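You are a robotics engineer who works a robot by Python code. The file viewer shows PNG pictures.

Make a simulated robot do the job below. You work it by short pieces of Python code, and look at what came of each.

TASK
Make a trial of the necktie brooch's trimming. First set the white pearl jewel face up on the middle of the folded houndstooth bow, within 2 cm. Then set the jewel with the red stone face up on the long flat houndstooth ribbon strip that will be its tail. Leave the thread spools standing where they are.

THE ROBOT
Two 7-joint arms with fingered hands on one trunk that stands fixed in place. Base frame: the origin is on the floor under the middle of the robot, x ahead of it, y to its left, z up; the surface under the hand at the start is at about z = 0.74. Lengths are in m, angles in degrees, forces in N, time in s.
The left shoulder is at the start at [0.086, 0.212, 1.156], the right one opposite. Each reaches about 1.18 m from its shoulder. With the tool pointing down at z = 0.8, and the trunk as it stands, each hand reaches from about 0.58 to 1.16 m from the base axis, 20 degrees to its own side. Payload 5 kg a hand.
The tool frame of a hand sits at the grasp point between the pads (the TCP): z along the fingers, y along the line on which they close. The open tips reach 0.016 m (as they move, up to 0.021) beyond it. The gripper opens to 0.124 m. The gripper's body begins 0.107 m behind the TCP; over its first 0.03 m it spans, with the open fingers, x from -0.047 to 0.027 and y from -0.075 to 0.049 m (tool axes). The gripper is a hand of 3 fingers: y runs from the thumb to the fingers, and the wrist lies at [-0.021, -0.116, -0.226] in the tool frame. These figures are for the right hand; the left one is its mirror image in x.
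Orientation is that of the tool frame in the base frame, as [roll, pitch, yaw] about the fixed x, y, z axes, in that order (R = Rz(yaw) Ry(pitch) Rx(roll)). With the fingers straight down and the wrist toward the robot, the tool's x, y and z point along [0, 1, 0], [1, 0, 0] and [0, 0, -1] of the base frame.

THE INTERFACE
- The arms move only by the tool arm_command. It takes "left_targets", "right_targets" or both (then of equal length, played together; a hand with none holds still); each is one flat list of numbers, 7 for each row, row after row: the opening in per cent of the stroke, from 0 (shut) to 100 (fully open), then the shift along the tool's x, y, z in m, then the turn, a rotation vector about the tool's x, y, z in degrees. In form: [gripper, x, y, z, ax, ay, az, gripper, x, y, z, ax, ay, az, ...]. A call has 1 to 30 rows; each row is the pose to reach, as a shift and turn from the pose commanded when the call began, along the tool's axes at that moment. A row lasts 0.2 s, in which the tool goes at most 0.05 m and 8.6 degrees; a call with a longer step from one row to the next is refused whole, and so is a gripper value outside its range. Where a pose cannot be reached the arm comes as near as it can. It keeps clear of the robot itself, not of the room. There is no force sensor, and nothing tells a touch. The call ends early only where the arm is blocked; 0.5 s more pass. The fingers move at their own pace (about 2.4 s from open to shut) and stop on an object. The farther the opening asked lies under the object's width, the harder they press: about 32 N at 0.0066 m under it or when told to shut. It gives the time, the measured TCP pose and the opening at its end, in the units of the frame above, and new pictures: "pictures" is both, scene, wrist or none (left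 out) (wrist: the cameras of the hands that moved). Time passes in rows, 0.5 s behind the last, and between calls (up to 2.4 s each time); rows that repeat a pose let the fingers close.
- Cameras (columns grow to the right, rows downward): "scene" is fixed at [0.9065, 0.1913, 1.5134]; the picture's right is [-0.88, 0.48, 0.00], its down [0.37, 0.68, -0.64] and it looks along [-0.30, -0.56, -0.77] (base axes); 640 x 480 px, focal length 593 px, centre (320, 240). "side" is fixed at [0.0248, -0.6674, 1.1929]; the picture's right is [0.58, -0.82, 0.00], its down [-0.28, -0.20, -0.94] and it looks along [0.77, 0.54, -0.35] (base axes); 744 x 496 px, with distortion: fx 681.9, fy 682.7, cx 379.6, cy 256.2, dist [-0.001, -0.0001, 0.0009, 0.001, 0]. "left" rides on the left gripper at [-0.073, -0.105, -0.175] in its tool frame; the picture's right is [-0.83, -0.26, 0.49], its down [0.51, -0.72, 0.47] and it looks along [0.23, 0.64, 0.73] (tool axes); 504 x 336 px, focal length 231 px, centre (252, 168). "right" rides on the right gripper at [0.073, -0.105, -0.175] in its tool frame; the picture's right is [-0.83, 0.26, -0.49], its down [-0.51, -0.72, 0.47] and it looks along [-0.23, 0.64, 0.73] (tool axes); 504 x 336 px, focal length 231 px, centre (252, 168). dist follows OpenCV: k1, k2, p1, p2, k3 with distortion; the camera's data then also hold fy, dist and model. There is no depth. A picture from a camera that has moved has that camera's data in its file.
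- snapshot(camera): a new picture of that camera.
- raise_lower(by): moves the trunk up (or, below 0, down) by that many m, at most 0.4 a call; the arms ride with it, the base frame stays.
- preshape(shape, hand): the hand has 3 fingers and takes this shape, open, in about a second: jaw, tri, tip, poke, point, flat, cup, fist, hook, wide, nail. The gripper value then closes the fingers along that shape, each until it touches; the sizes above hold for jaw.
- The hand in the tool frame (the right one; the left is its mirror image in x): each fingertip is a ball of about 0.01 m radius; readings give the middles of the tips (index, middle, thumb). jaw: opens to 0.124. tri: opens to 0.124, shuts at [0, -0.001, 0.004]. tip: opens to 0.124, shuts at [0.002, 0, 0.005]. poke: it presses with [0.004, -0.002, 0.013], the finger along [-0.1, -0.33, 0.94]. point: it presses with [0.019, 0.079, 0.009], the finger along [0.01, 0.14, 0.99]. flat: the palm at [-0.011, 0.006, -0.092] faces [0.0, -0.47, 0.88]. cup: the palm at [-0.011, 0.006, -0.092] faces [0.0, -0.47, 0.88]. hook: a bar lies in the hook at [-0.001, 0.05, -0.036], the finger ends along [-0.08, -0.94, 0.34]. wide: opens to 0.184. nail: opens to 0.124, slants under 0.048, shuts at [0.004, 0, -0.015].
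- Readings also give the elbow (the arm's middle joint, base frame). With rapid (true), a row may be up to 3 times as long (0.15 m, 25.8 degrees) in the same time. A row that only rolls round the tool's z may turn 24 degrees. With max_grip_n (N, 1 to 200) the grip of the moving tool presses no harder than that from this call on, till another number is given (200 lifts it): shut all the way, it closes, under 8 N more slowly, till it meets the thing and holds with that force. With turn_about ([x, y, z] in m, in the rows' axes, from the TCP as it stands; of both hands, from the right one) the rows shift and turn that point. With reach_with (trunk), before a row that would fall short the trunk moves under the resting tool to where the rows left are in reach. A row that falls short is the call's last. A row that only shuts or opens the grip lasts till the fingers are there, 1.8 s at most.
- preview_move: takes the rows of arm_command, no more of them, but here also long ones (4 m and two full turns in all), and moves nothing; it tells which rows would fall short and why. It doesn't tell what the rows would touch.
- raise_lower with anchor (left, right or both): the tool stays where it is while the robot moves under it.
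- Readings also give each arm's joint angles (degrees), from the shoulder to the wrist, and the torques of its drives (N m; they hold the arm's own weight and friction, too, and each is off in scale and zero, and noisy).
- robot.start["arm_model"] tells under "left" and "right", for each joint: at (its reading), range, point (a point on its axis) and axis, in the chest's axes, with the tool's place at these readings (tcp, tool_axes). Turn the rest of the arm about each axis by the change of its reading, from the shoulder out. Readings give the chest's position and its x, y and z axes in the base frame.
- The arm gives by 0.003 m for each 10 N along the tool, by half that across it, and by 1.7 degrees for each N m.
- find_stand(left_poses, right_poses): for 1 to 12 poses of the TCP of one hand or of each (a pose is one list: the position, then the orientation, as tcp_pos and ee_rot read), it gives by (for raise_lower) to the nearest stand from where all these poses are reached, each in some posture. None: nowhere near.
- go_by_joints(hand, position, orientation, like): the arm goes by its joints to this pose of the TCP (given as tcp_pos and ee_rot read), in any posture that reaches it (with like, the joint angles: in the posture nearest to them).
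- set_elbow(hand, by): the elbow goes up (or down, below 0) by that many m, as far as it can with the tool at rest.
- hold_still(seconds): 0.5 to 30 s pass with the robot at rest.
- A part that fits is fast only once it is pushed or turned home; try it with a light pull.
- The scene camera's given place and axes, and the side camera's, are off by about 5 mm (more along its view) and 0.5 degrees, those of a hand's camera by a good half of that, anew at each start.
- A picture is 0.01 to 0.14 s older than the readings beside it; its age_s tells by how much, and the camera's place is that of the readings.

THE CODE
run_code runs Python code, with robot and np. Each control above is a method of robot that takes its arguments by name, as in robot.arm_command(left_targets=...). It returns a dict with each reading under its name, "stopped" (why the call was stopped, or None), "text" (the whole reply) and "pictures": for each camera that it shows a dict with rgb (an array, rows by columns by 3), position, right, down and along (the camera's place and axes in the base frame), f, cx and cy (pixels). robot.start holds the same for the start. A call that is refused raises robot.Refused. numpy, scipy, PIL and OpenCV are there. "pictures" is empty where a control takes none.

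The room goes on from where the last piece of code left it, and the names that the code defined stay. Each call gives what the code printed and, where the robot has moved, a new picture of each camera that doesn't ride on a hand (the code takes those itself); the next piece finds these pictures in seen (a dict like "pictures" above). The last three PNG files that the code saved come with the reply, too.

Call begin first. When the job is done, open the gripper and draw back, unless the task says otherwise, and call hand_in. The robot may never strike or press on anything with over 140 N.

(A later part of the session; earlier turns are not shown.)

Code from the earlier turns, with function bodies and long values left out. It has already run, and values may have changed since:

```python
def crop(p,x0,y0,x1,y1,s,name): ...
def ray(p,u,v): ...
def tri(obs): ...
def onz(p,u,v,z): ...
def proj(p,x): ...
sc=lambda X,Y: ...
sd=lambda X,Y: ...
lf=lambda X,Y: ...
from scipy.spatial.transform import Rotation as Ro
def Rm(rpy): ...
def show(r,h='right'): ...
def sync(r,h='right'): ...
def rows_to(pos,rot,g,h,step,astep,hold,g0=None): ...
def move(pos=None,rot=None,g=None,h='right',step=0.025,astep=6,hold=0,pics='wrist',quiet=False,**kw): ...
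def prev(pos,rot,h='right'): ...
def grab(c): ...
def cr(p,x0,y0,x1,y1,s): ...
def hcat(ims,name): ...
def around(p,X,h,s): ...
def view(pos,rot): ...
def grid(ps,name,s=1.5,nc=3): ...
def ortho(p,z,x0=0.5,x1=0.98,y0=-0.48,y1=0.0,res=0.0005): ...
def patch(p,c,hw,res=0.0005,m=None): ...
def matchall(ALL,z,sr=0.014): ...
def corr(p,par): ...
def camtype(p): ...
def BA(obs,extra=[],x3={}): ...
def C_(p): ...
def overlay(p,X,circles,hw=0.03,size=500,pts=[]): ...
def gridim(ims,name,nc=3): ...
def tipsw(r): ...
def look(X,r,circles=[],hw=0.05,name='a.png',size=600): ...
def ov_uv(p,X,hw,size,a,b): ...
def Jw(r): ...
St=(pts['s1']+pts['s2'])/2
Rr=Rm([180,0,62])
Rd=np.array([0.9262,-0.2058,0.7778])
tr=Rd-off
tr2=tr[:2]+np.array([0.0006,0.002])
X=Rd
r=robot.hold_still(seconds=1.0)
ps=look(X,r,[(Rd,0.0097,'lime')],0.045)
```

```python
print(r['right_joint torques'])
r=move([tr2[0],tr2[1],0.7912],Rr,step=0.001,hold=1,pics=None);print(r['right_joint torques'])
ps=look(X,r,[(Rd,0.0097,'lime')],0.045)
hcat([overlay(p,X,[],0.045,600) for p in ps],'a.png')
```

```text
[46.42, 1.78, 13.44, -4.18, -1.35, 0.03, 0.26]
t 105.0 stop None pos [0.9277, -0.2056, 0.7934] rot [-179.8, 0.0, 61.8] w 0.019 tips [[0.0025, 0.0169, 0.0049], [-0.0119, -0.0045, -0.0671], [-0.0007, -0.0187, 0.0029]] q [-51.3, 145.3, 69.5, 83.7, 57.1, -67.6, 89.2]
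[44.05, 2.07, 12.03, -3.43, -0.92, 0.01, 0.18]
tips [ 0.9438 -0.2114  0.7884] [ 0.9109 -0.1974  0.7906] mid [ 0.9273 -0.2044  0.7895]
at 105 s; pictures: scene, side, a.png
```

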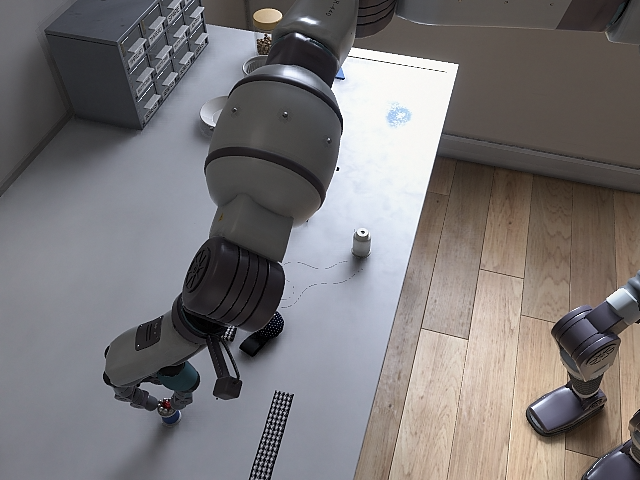

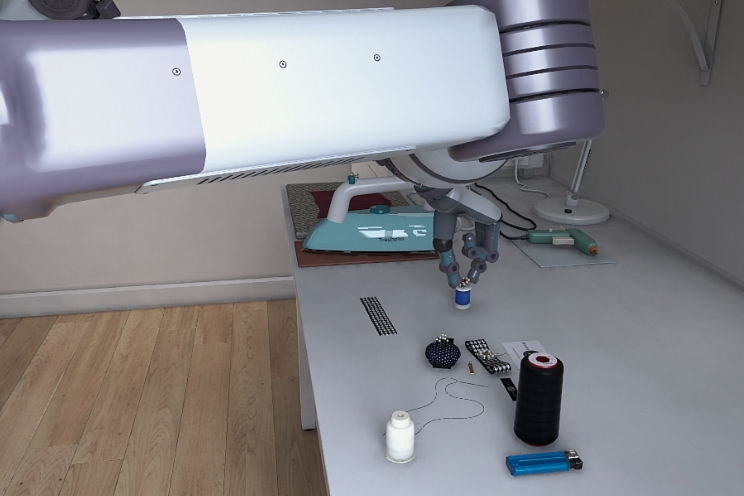

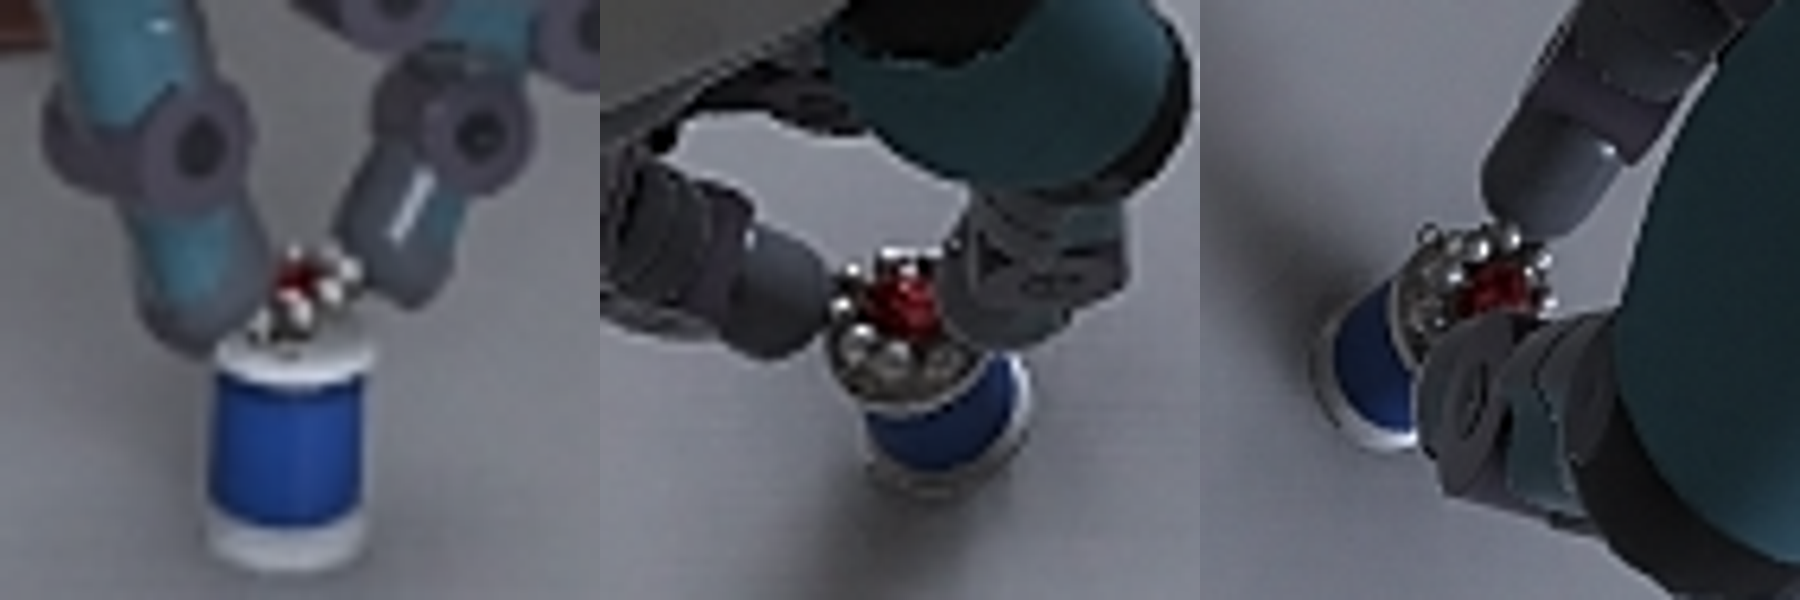

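```python
r=move([tr2[0],tr2[1],0.7932],Rr,step=0.001,hold=0,pics=None);print(r['right_joint torques'])
r=move(g=20,hold=3,pics=None);print(r['right_joint torques'])
r=robot.hold_still(seconds=1.0);show(r)
ps=look(X,r,[(Rd,0.0097,'lime')],0.045)
hcat([overlay(p,X,[],0.045,600) for p in ps],'b.png')
```

```text
t 105.8 stop None pos [0.9276, -0.2054, 0.7939] rot [-179.8, 0.0, 61.8] w 0.019 tips [[0.0025, 0.0169, 0.0049], [-0.0119, -0.0045, -0.0671], [-0.0007, -0.0187, 0.0029]] q [-51.3, 145.2, 69.5, 83.7, 57.1, -67.7, 89.2]
[45.05, 1.4, 12.48, -3.37, -1.21, -0.02, 0.3]
t 107.5 stop None pos [0.927, -0.206, 0.7913] rot [-179.8, 0.1, 61.8] w 0.0249 tips [[0.0026, 0.0218, 0.005], [-0.012, -0.0056, -0.059], [0.0001, -0.0222, 0.0029]] q [-51.3, 145.3, 69.5, 83.7, 57.0, -67.7, 89.3]
[47.69, 1.61, 14.05, -3.99, -1.45, 0.02, 0.26]
t 108.5 stop None pos [0.9271, -0.206, 0.7913] rot [-179.8, 0.1, 61.8] w 0.0255 tips [[0.0026, 0.0218, 0.005], [-0.013, -0.0057, -0.0568], [0.0001, -0.0222, 0.0029]] q [-51.3, 145.3, 69.4, 83.7, 57.0, -67.7, 89.3]
tips [ 0.9475 -0.214   0.7862] [ 0.9076 -0.1954  0.7885] mid [ 0.9275 -0.2047  0.7873]
at 108 s; pictures: scene, side, a.png, b.png
```

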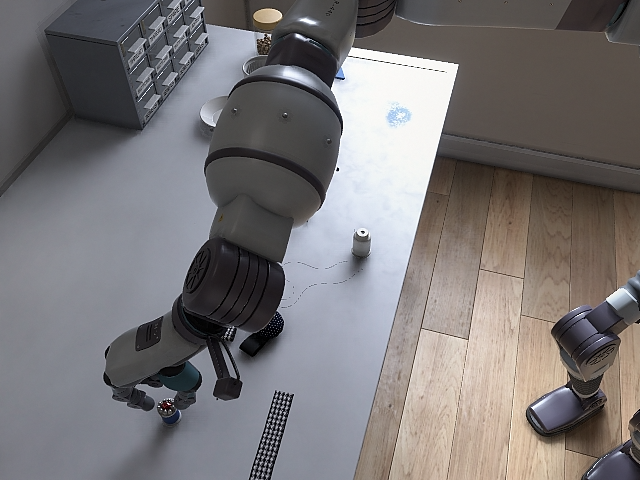

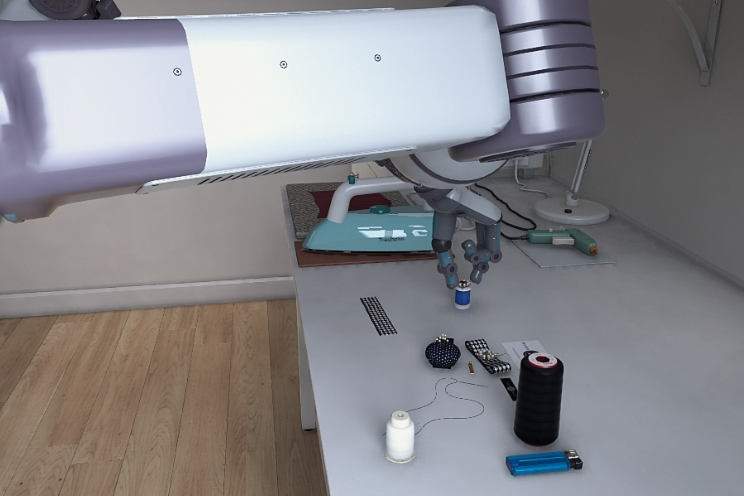

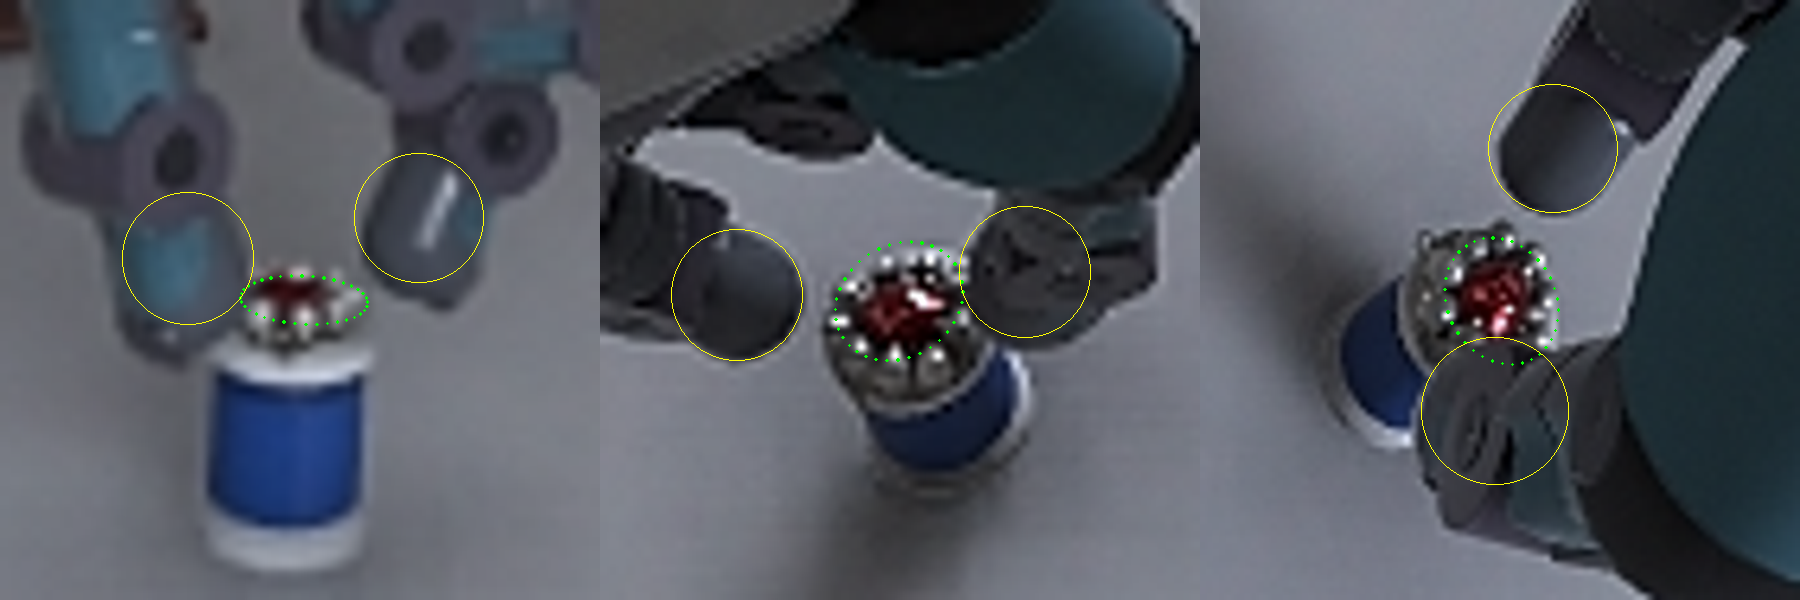

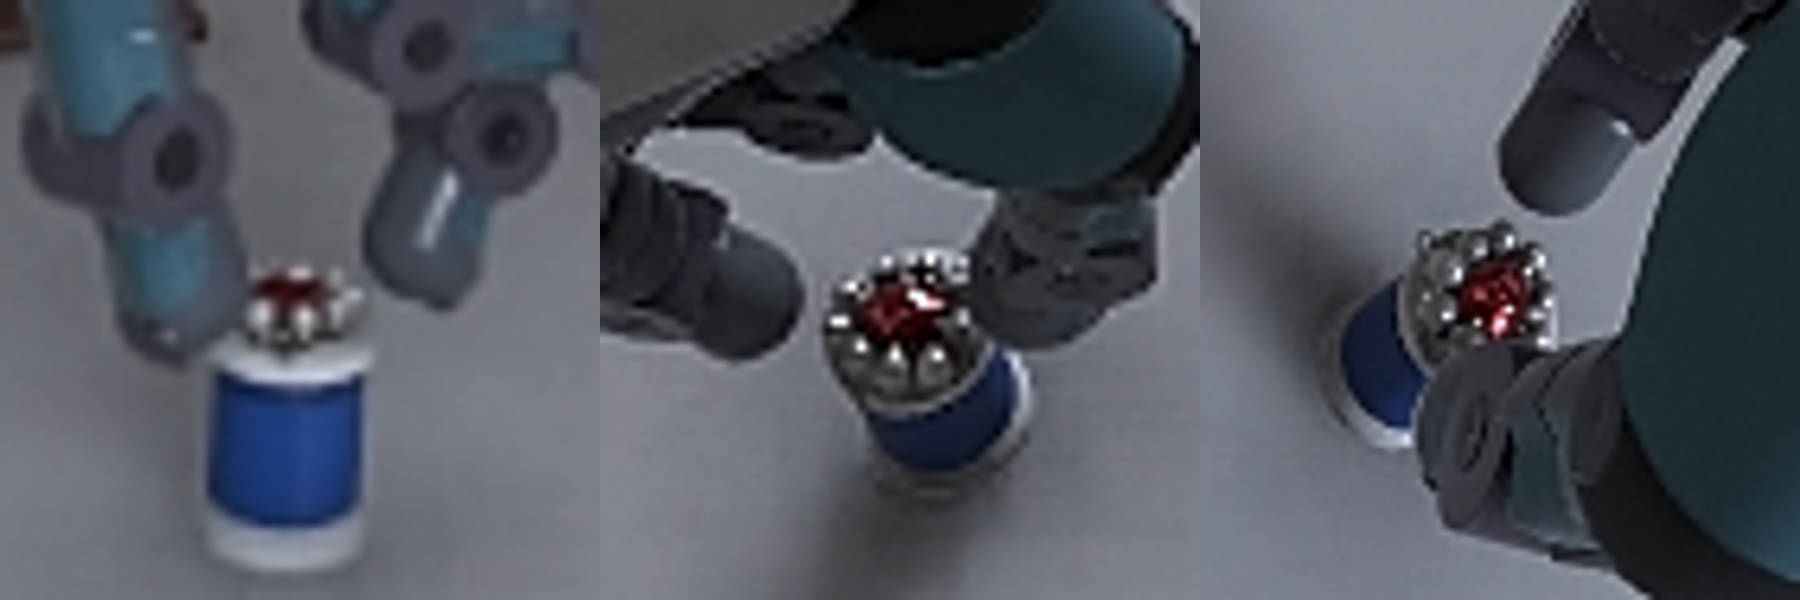

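```python
Rd2,e=tri([ov_uv(ps[0],X,0.045,600,292,299),ov_uv(ps[1],X,0.045,600,303,310)]);print(Rd2,e)
r=move(g=28,hold=1,pics=None)
Rr2=Rr*Ro.from_rotvec([-2,0,0],degrees=True)
tr3=tr2+np.array([-0.0003,0.0016])
r=move([tr3[0],tr3[1],0.7877],Rr2,step=0.002,hold=2,pics=None)
r=robot.hold_still(seconds=0.6);show(r)
X=Rd2
ps=look(X,r,[(Rd2,0.0097,'lime')],0.045)
hcat([overlay(p,X,[],0.045,600) for p in ps],'b.png')
```

```text
[ 0.9261 -0.204   0.7776] [0.0002, 0.0002]
t 109.2 stop None pos [0.927, -0.206, 0.7913] rot [-179.8, 0.1, 61.8] w 0.0341 tips [[0.0014, 0.0267, 0.0048], [-0.0128, -0.0042, -0.0571], [-0.0004, -0.0279, 0.0029]] q [-51.3, 145.3, 69.5, 83.7, 57.0, -67.7, 89.3]
t 110.3 stop None pos [0.9272, -0.2047, 0.7851] rot [178.0, 0.0, 62.0] w 0.0339 tips [[0.0014, 0.0267, 0.0048], [-0.0128, -0.0042, -0.0571], [-0.0004, -0.0279, 0.0029]] q [-51.5, 145.3, 68.6, 84.9, 54.0, -67.5, 91.7]
t 110.9 stop None pos [0.9272, -0.2047, 0.7851] rot [178.0, 0.0, 62.0] w 0.0339 tips [[0.0014, 0.0267, 0.0048], [-0.0128, -0.0042, -0.0571], [-0.0004, -0.0279, 0.0029]] q [-51.5, 145.3, 68.6, 84.9, 54.0, -67.5, 91.7]
tips [ 0.9516 -0.2161  0.7812] [ 0.9025 -0.192   0.7812] mid [ 0.927  -0.204   0.7812]
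at 111 s; pictures: scene, side, a.png, b.png
```

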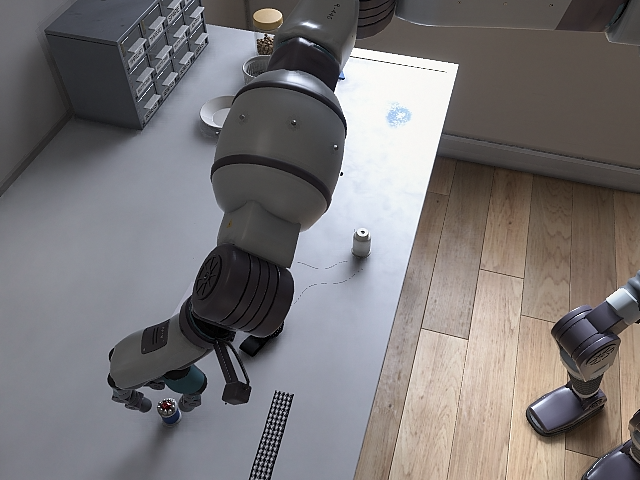

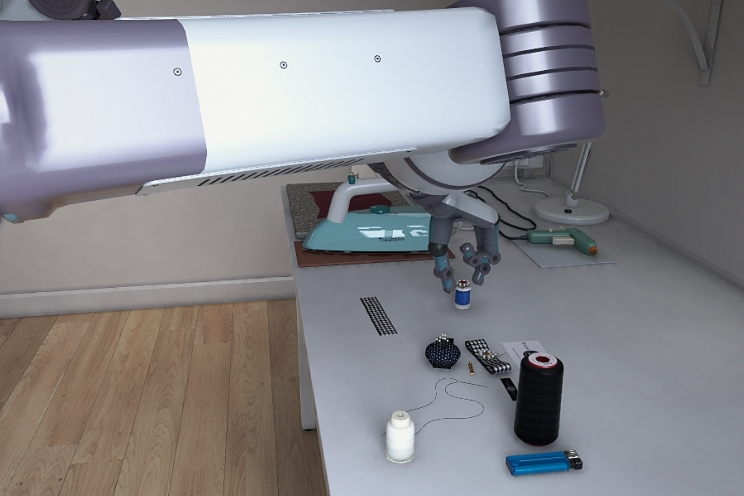

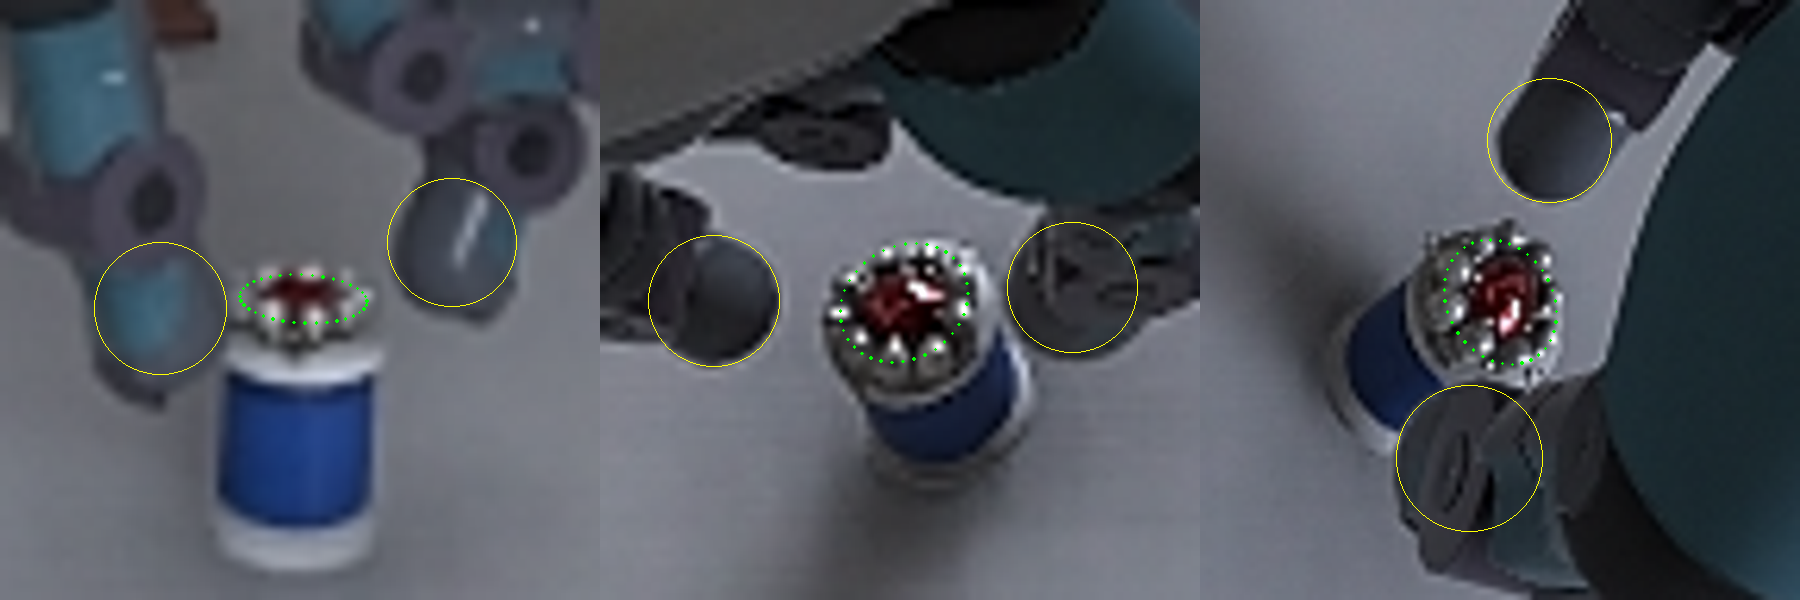

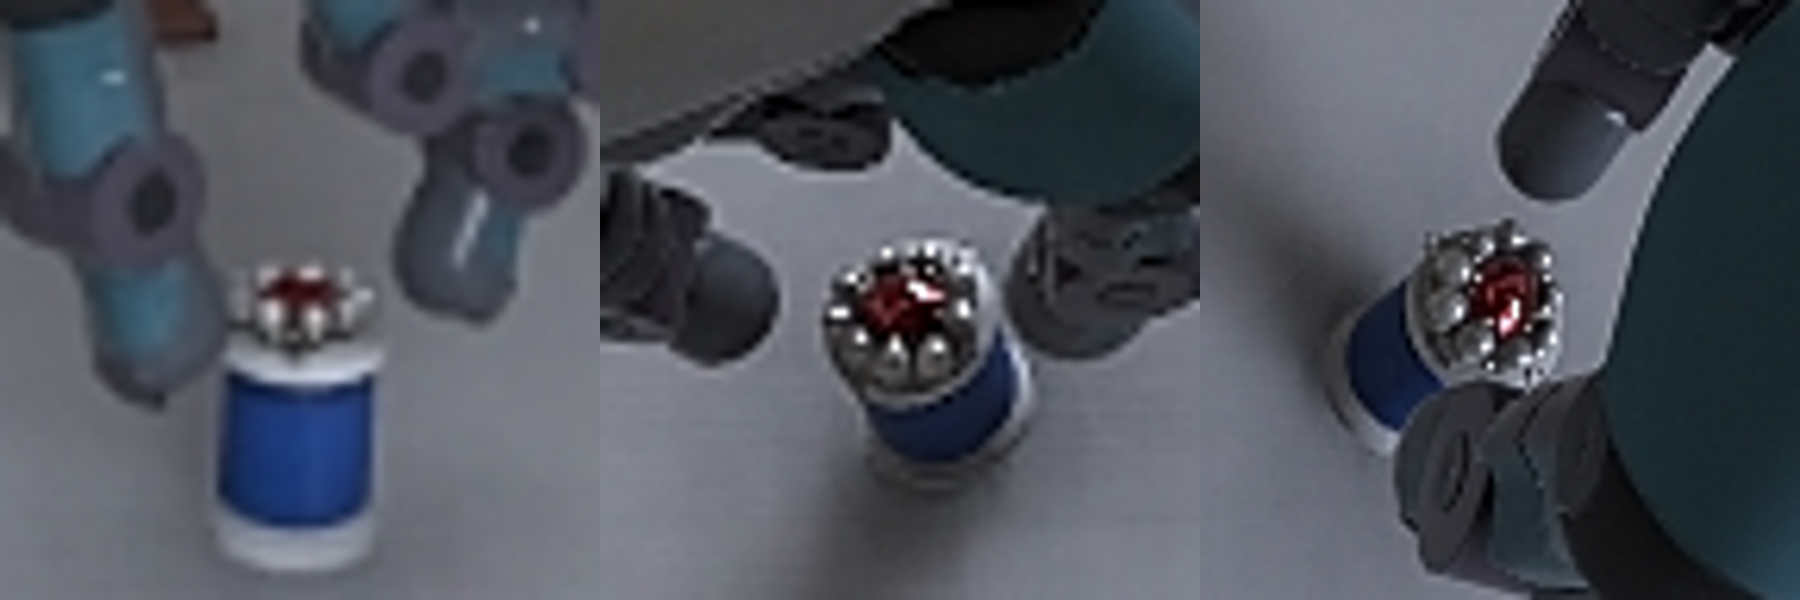

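```python
r=move([tr3[0],tr3[1],0.7870],Rr2,step=0.002,hold=1,pics=None)
r=move(g=0,hold=8,pics=None,max_grip_n=4)
r=robot.hold_still(seconds=0.6);show(r);print(r['right_joint torques'])
ps=look(X,r,[(Rd2,0.0097,'lime')],0.045)
hcat([overlay(p,X,[],0.045,600) for p in ps],'b.png')
```

```text
t 111.4 stop None pos [0.9267, -0.2047, 0.7856] rot [178.0, 0.0, 62.0] w 0.0339 tips [[0.0014, 0.0267, 0.0048], [-0.0128, -0.0042, -0.0571], [-0.0004, -0.0279, 0.0029]] q [-51.5, 145.3, 68.6, 84.9, 54.0, -67.4, 91.7]
t 114.0 stop None pos [0.9267, -0.2046, 0.7858] rot [178.0, 0.0, 62.0] w 0.0211 tips [[0.0039, 0.0177, 0.0051], [-0.0136, -0.0048, -0.0665], [0.0, -0.0216, 0.0031]] q [-51.5, 145.3, 68.6, 84.9, 54.0, -67.4, 91.7]
t 114.6 stop None pos [0.9267, -0.2046, 0.7858] rot [178.0, 0.0, 62.0] w 0.0211 tips [[0.0039, 0.0177, 0.0051], [-0.0136, -0.0048, -0.0665], [0.0, -0.0216, 0.0031]] q [-51.5, 145.3, 68.6, 84.9, 54.0, -67.4, 91.7]
[47.05, 1.74, 14.05, -3.73, -1.46, -0.02, 0.25]
tips [ 0.9443 -0.2095  0.7813] [ 0.9077 -0.1945  0.7819] mid [ 0.926  -0.202   0.7816]
at 115 s; pictures: scene, side, a.png, b.png
```

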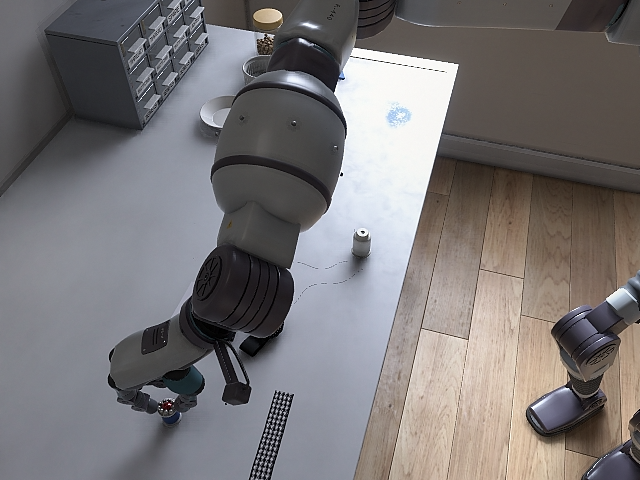

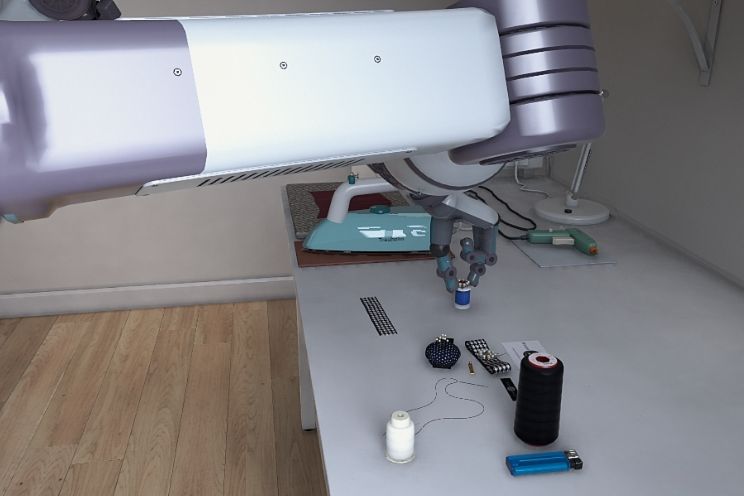

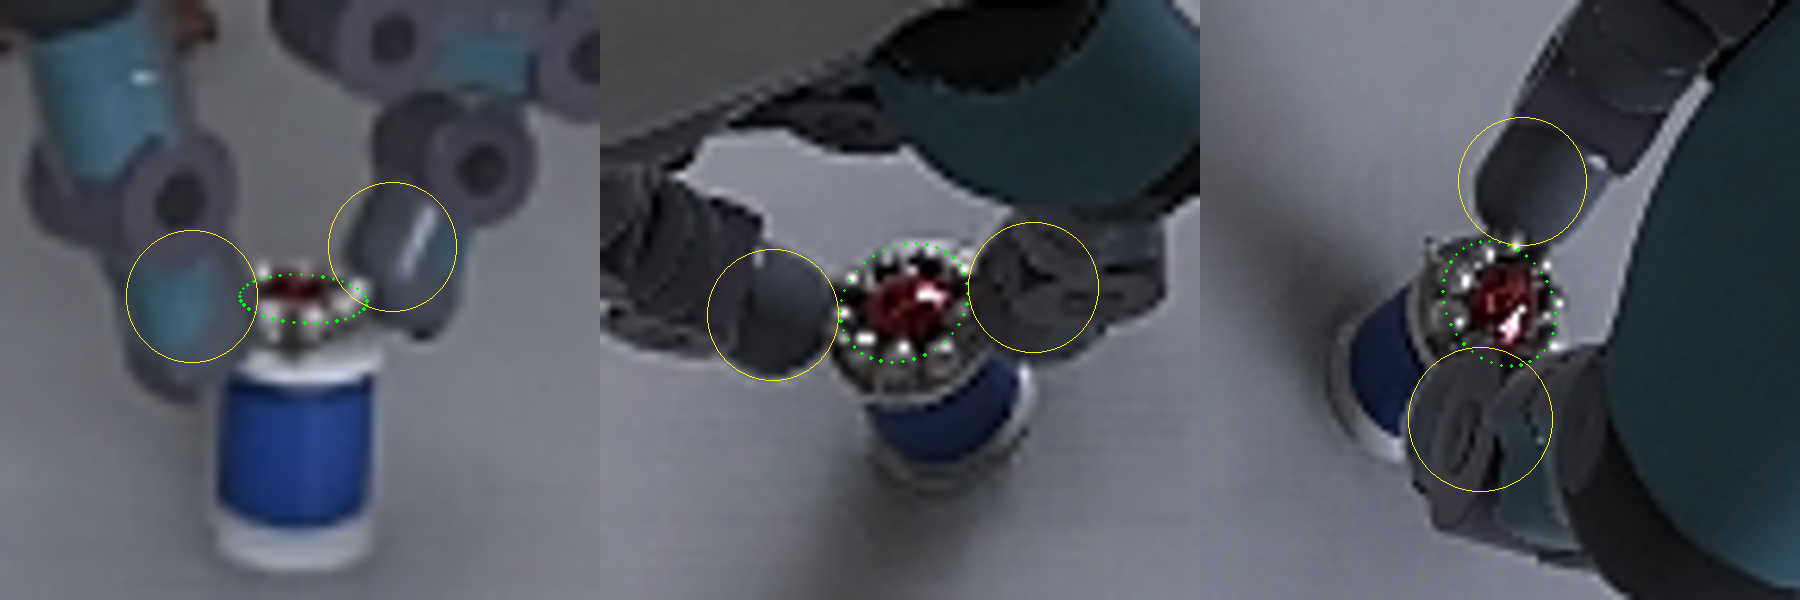

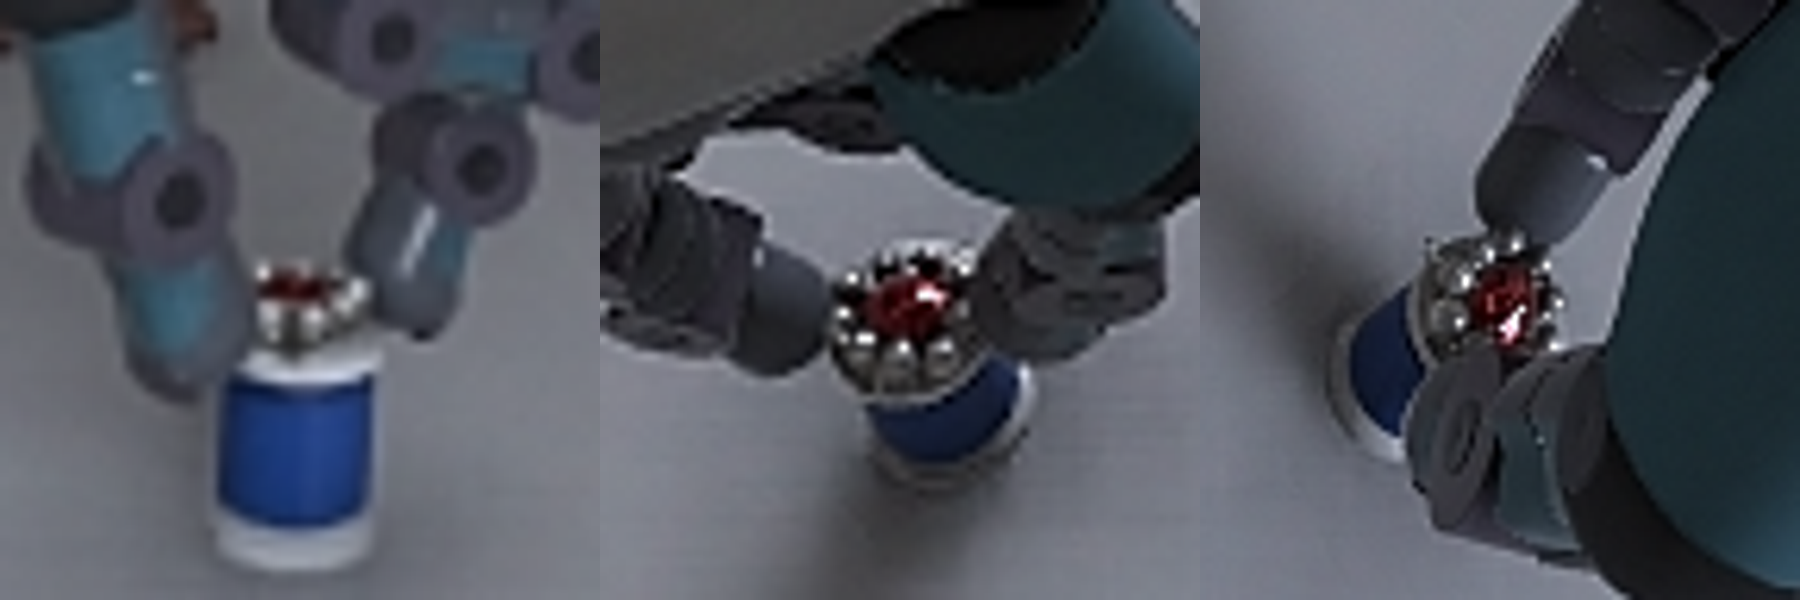

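```python
r=move([tr3[0],tr3[1],0.7912],Rr2,step=0.0015,hold=1,pics=None)
r=robot.hold_still(seconds=1.0);show(r)
ps=look(X,r,[(Rd2,0.0097,'lime')],0.045)
hcat([overlay(p,X,[],0.045,600) for p in ps],'a.png')
```

```text
t 115.7 stop None pos [0.928, -0.2045, 0.79] rot [178.0, 0.0, 62.0] w 0.0211 tips [[0.0039, 0.0177, 0.0051], [-0.0136, -0.0048, -0.0665], [0.0, -0.0216, 0.0031]] q [-51.2, 145.3, 68.7, 84.9, 54.2, -67.6, 91.5]
t 116.7 stop None pos [0.9281, -0.2045, 0.79] rot [178.0, 0.0, 62.0] w 0.0211 tips [[0.0039, 0.0177, 0.0051], [-0.0136, -0.0048, -0.0665], [0.0, -0.0216, 0.0031]] q [-51.2, 145.3, 68.7, 84.9, 54.2, -67.6, 91.5]
tips [ 0.9457 -0.2094  0.7855] [ 0.9091 -0.1944  0.7861] mid [ 0.9274 -0.2019  0.7858]
at 117 s; pictures: scene, side, a.png
```

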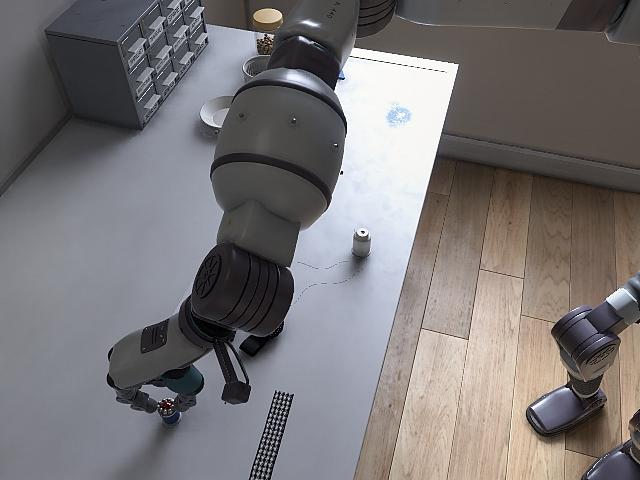

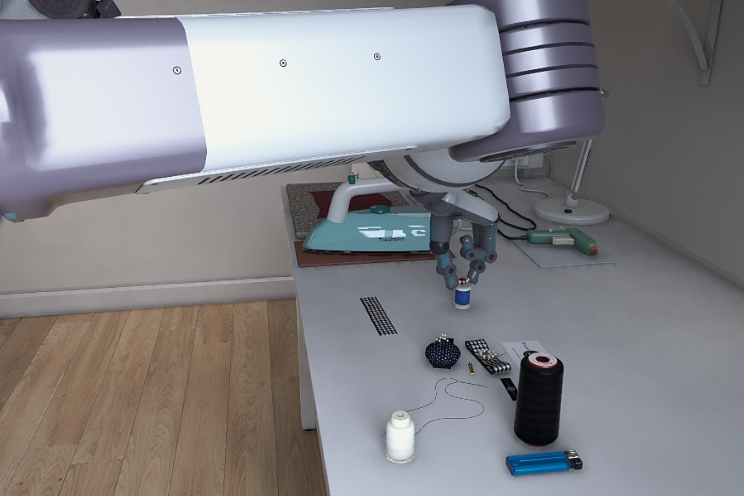

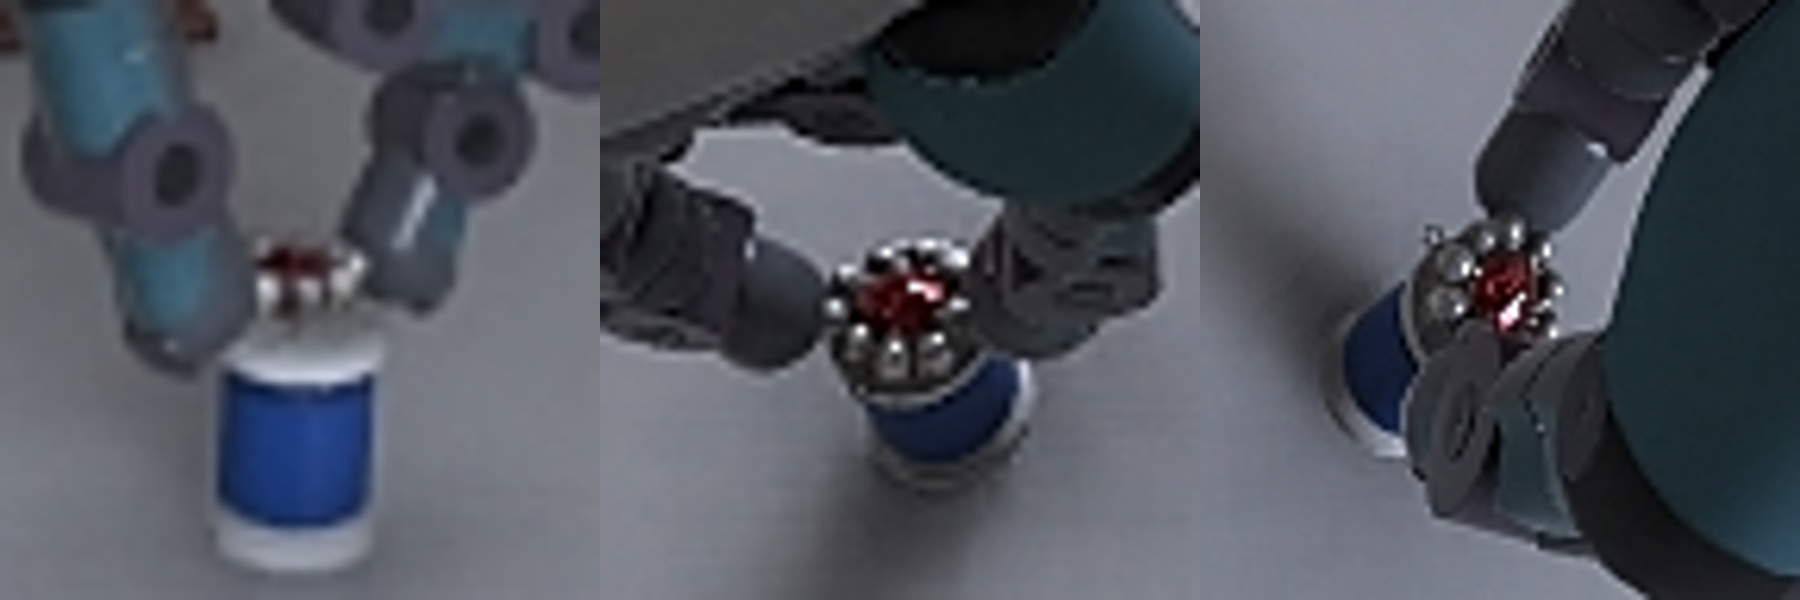

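```python
r=move([tr3[0],tr3[1],0.812],Rr2,step=0.004,hold=0,pics=None)
Rs=Rm([181,0,59])
St2=St+np.array([-0.0066,-0.0075])*0.8
prev([St2[0],St2[1],0.755],Rs)
assert r['right_width']>0.018
r=move([St2[0],St2[1],0.81],Rs,step=0.012,pics=None)
r=move([St2[0],St2[1],0.778],Rs,step=0.006,hold=1,pics=None)
r=robot.hold_still(seconds=0.6);show(r)
S3=np.array([St2[0],St2[1],0.739])
X=S3+[0,0,0.015]
ps=look(X,r,[(S3,0.012,'red')],0.05)
hcat([overlay(p,X,[],0.05,600) for p in ps],'b.png')
```

```text
t 118.2 stop None pos [0.9277, -0.2032, 0.8115] rot [178.0, 0.0, 62.0] w 0.0217 tips [[0.0021, 0.018, 0.0045], [-0.0136, -0.0048, -0.0665], [0.0011, -0.0223, 0.0031]] q [-49.6, 145.0, 68.9, 85.5, 55.5, -68.6, 90.7]
every row is in reach
right fingertips at the last pose, as now bent (base frame): [[0.832, -0.127, 0.748], [0.807, -0.129, 0.82], [0.797, -0.107, 0.751]]
t 121.1 stop None pos [0.8156, -0.1191, 0.809] rot [-179.1, 0.2, 59.0] w 0.0217 tips [[0.0021, 0.018, 0.0045], [-0.0136, -0.0048, -0.0665], [-0.0002, -0.0215, 0.0036]] q [-49.2, 145.9, 70.5, 101.5, 56.1, -81.0, 105.4]
t 122.7 stop None pos [0.8162, -0.1205, 0.777] rot [-179.1, 0.3, 59.0] w 0.0217 tips [[0.0021, 0.018, 0.0045], [-0.0136, -0.0048, -0.0665], [-0.0002, -0.0215, 0.0036]] q [-51.1, 146.5, 69.0, 100.6, 54.2, -79.3, 106.9]
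t 123.3 stop None pos [0.8163, -0.1203, 0.7768] rot [-179.1, 0.3, 59.0] w 0.0217 tips [[0.0021, 0.018, 0.0045], [-0.0136, -0.0048, -0.0665], [-0.0002, -0.0215, 0.0036]] q [-51.1, 146.5, 69.0, 100.6, 54.2, -79.3, 106.9]
tips [ 0.8327 -0.1278  0.772 ] [ 0.7977 -0.1094  0.7735] mid [ 0.8152 -0.1186  0.7728]
at 123 s; pictures: scene, side, a.png, b.png
```

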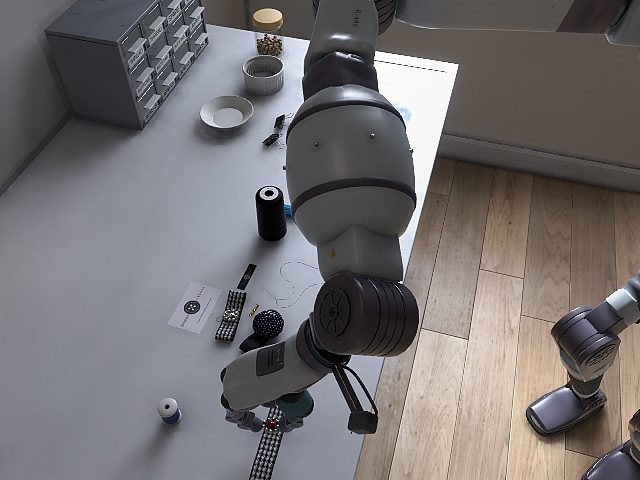

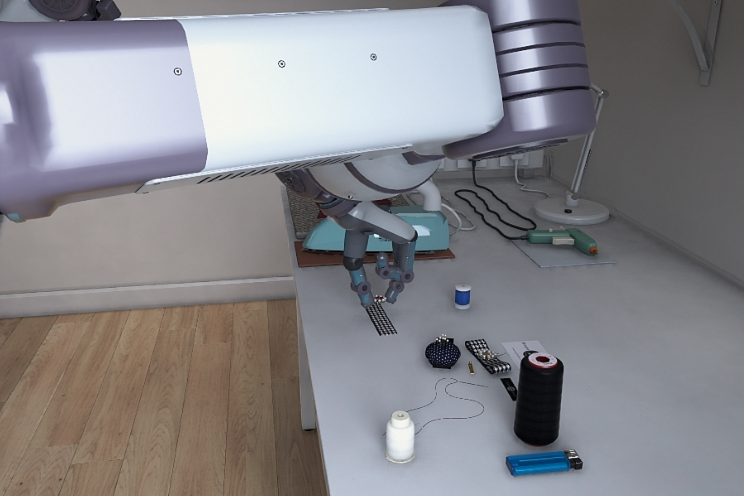

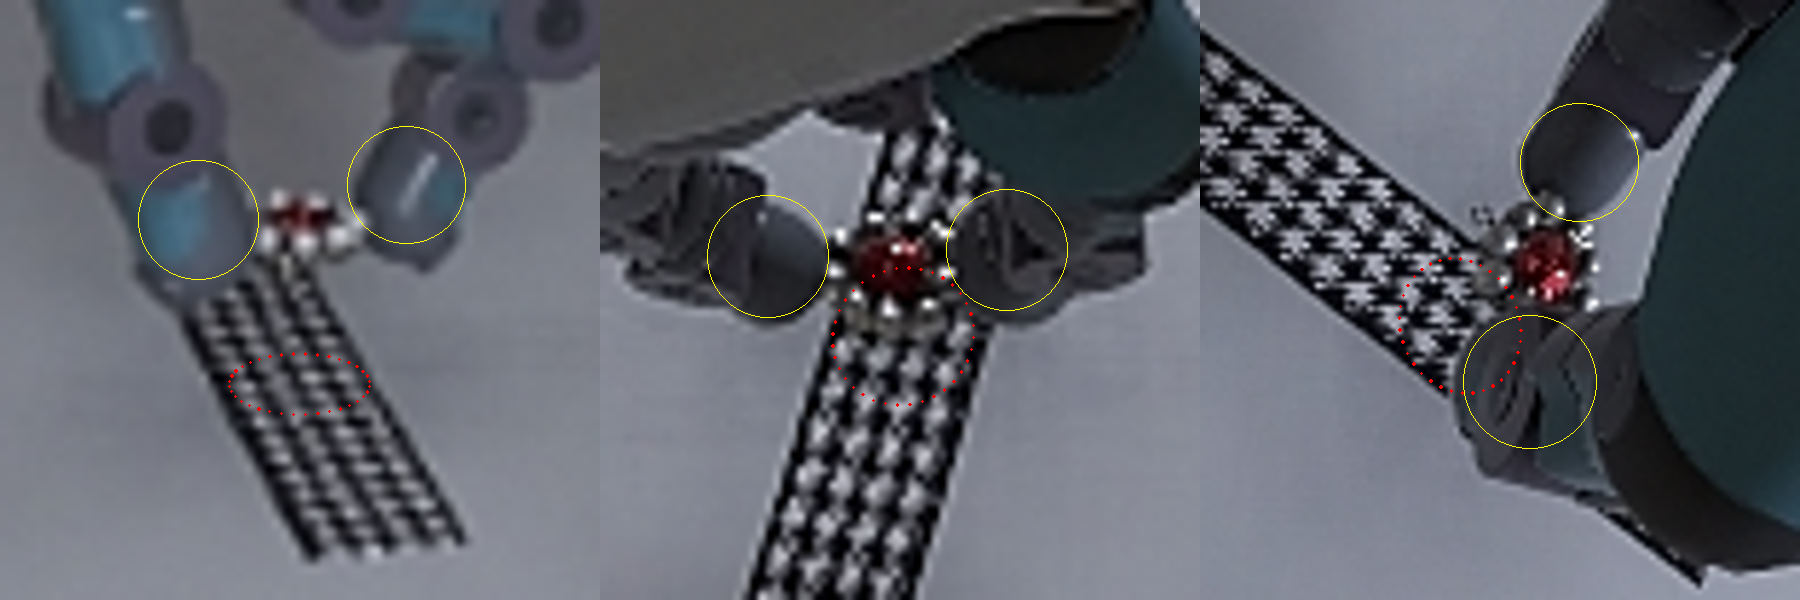

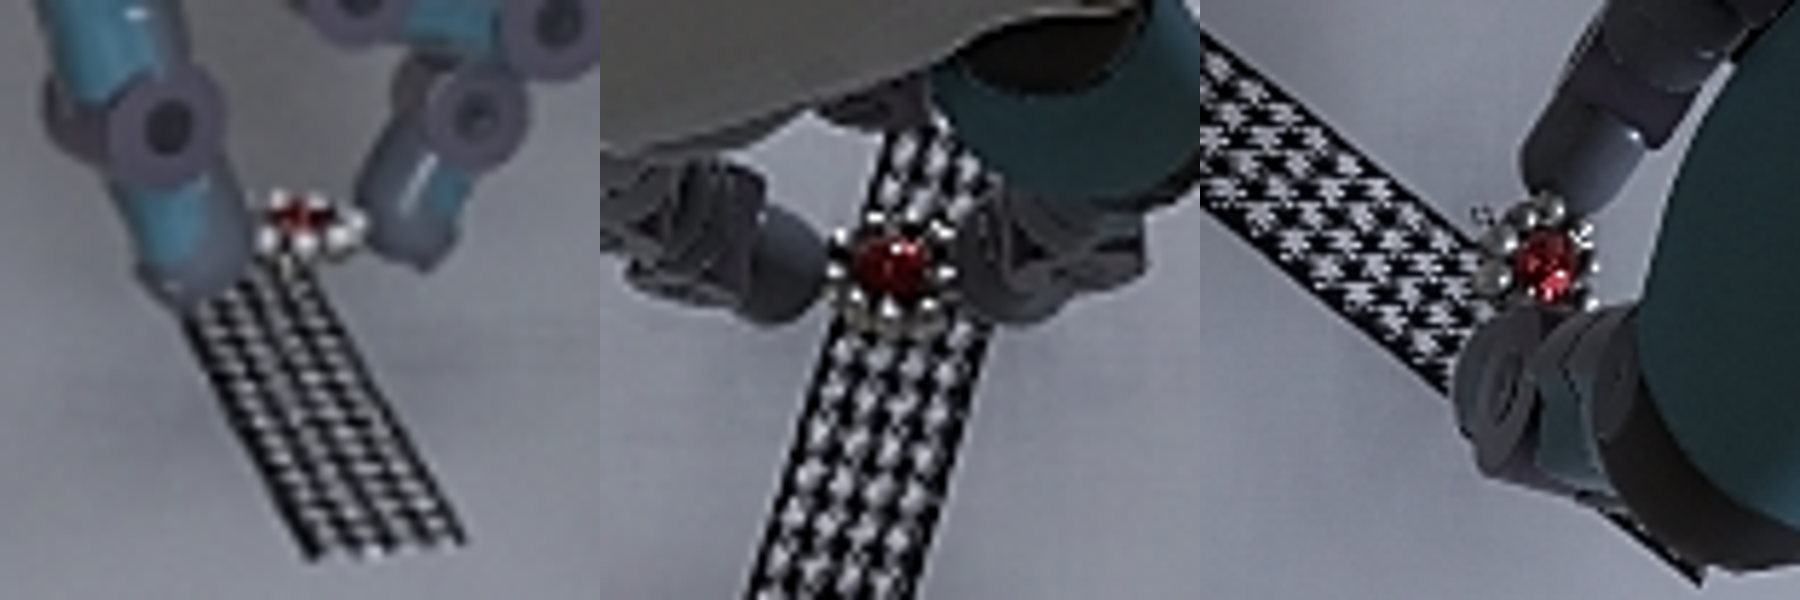

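```python
J,e=tri([ov_uv(ps[0],X,0.05,600,300,220),ov_uv(ps[1],X,0.05,600,292,266),ov_uv(ps[2],X,0.05,600,345,266)]);print(J,e,St2)
ts=St2+np.clip(St2-J[:2],-0.002,0.002)
r=move([ts[0],ts[1],0.763],Rs,step=0.004,hold=1,pics=None)
t0=np.array(r['right_joint torques']);print(t0)
for z in [0.761,0.760,0.759,0.758,0.757,0.756,0.755]:
    r=move([ts[0],ts[1],z],Rs,step=0.002,hold=1,pics=None,quiet=True);d=np.array(r['right_joint torques'])-t0;print(z,r['right_tcp_pos'],r['right_width'],d)
    if d[0]<-1.3: break
X=S3+[0,0,0.008]
ps=look(X,r,[(S3,0.012,'red')],0.05)
hcat([overlay(p,X,[],0.05,600) for p in ps],'b.png')
```

```text
[ 0.8155 -0.1179  0.7696] [0.0004, 0.0005, 0.0008] [ 0.8149 -0.1181]
t 124.4 stop None pos [0.8156, -0.1193, 0.7608] rot [-178.9, 0.2, 58.8] w 0.0217 tips [[0.0021, 0.018, 0.0045], [-0.0136, -0.0048, -0.0665], [-0.0002, -0.0215, 0.0036]] q [-52.0, 146.8, 68.3, 100.2, 53.3, -78.5, 107.6]
[44.41  1.55 14.37 -2.32 -1.6  -0.29  0.29]
0.761 [0.8142, -0.1191, 0.7588] 0.0217 [-0.18  0.29 -0.14 -0.11  0.02  0.04  0.05]
0.76 [0.8157, -0.1211, 0.7581] 0.0217 [-0.49  0.16 -0.35 -0.47  0.02  0.01  0.02]
0.759 [0.8158, -0.121, 0.7582] 0.0217 [-0.26 -0.2  -0.15  0.06  0.09 -0.02  0.  ]
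0.758 [0.8143, -0.12, 0.7575] 0.0217 [-0.99 -0.59 -0.29 -0.11  0.03 -0.07 -0.04]
0.757 [0.8144, -0.1202, 0.7573] 0.0218 [-1.68 -0.42 -1.34  0.49  0.32 -0.02 -0.07]
tips [ 0.8308 -0.1276  0.7525] [ 0.7958 -0.1093  0.7541] mid [ 0.8133 -0.1185  0.7533]
at 127 s; pictures: scene, side, a.png, b.png
```

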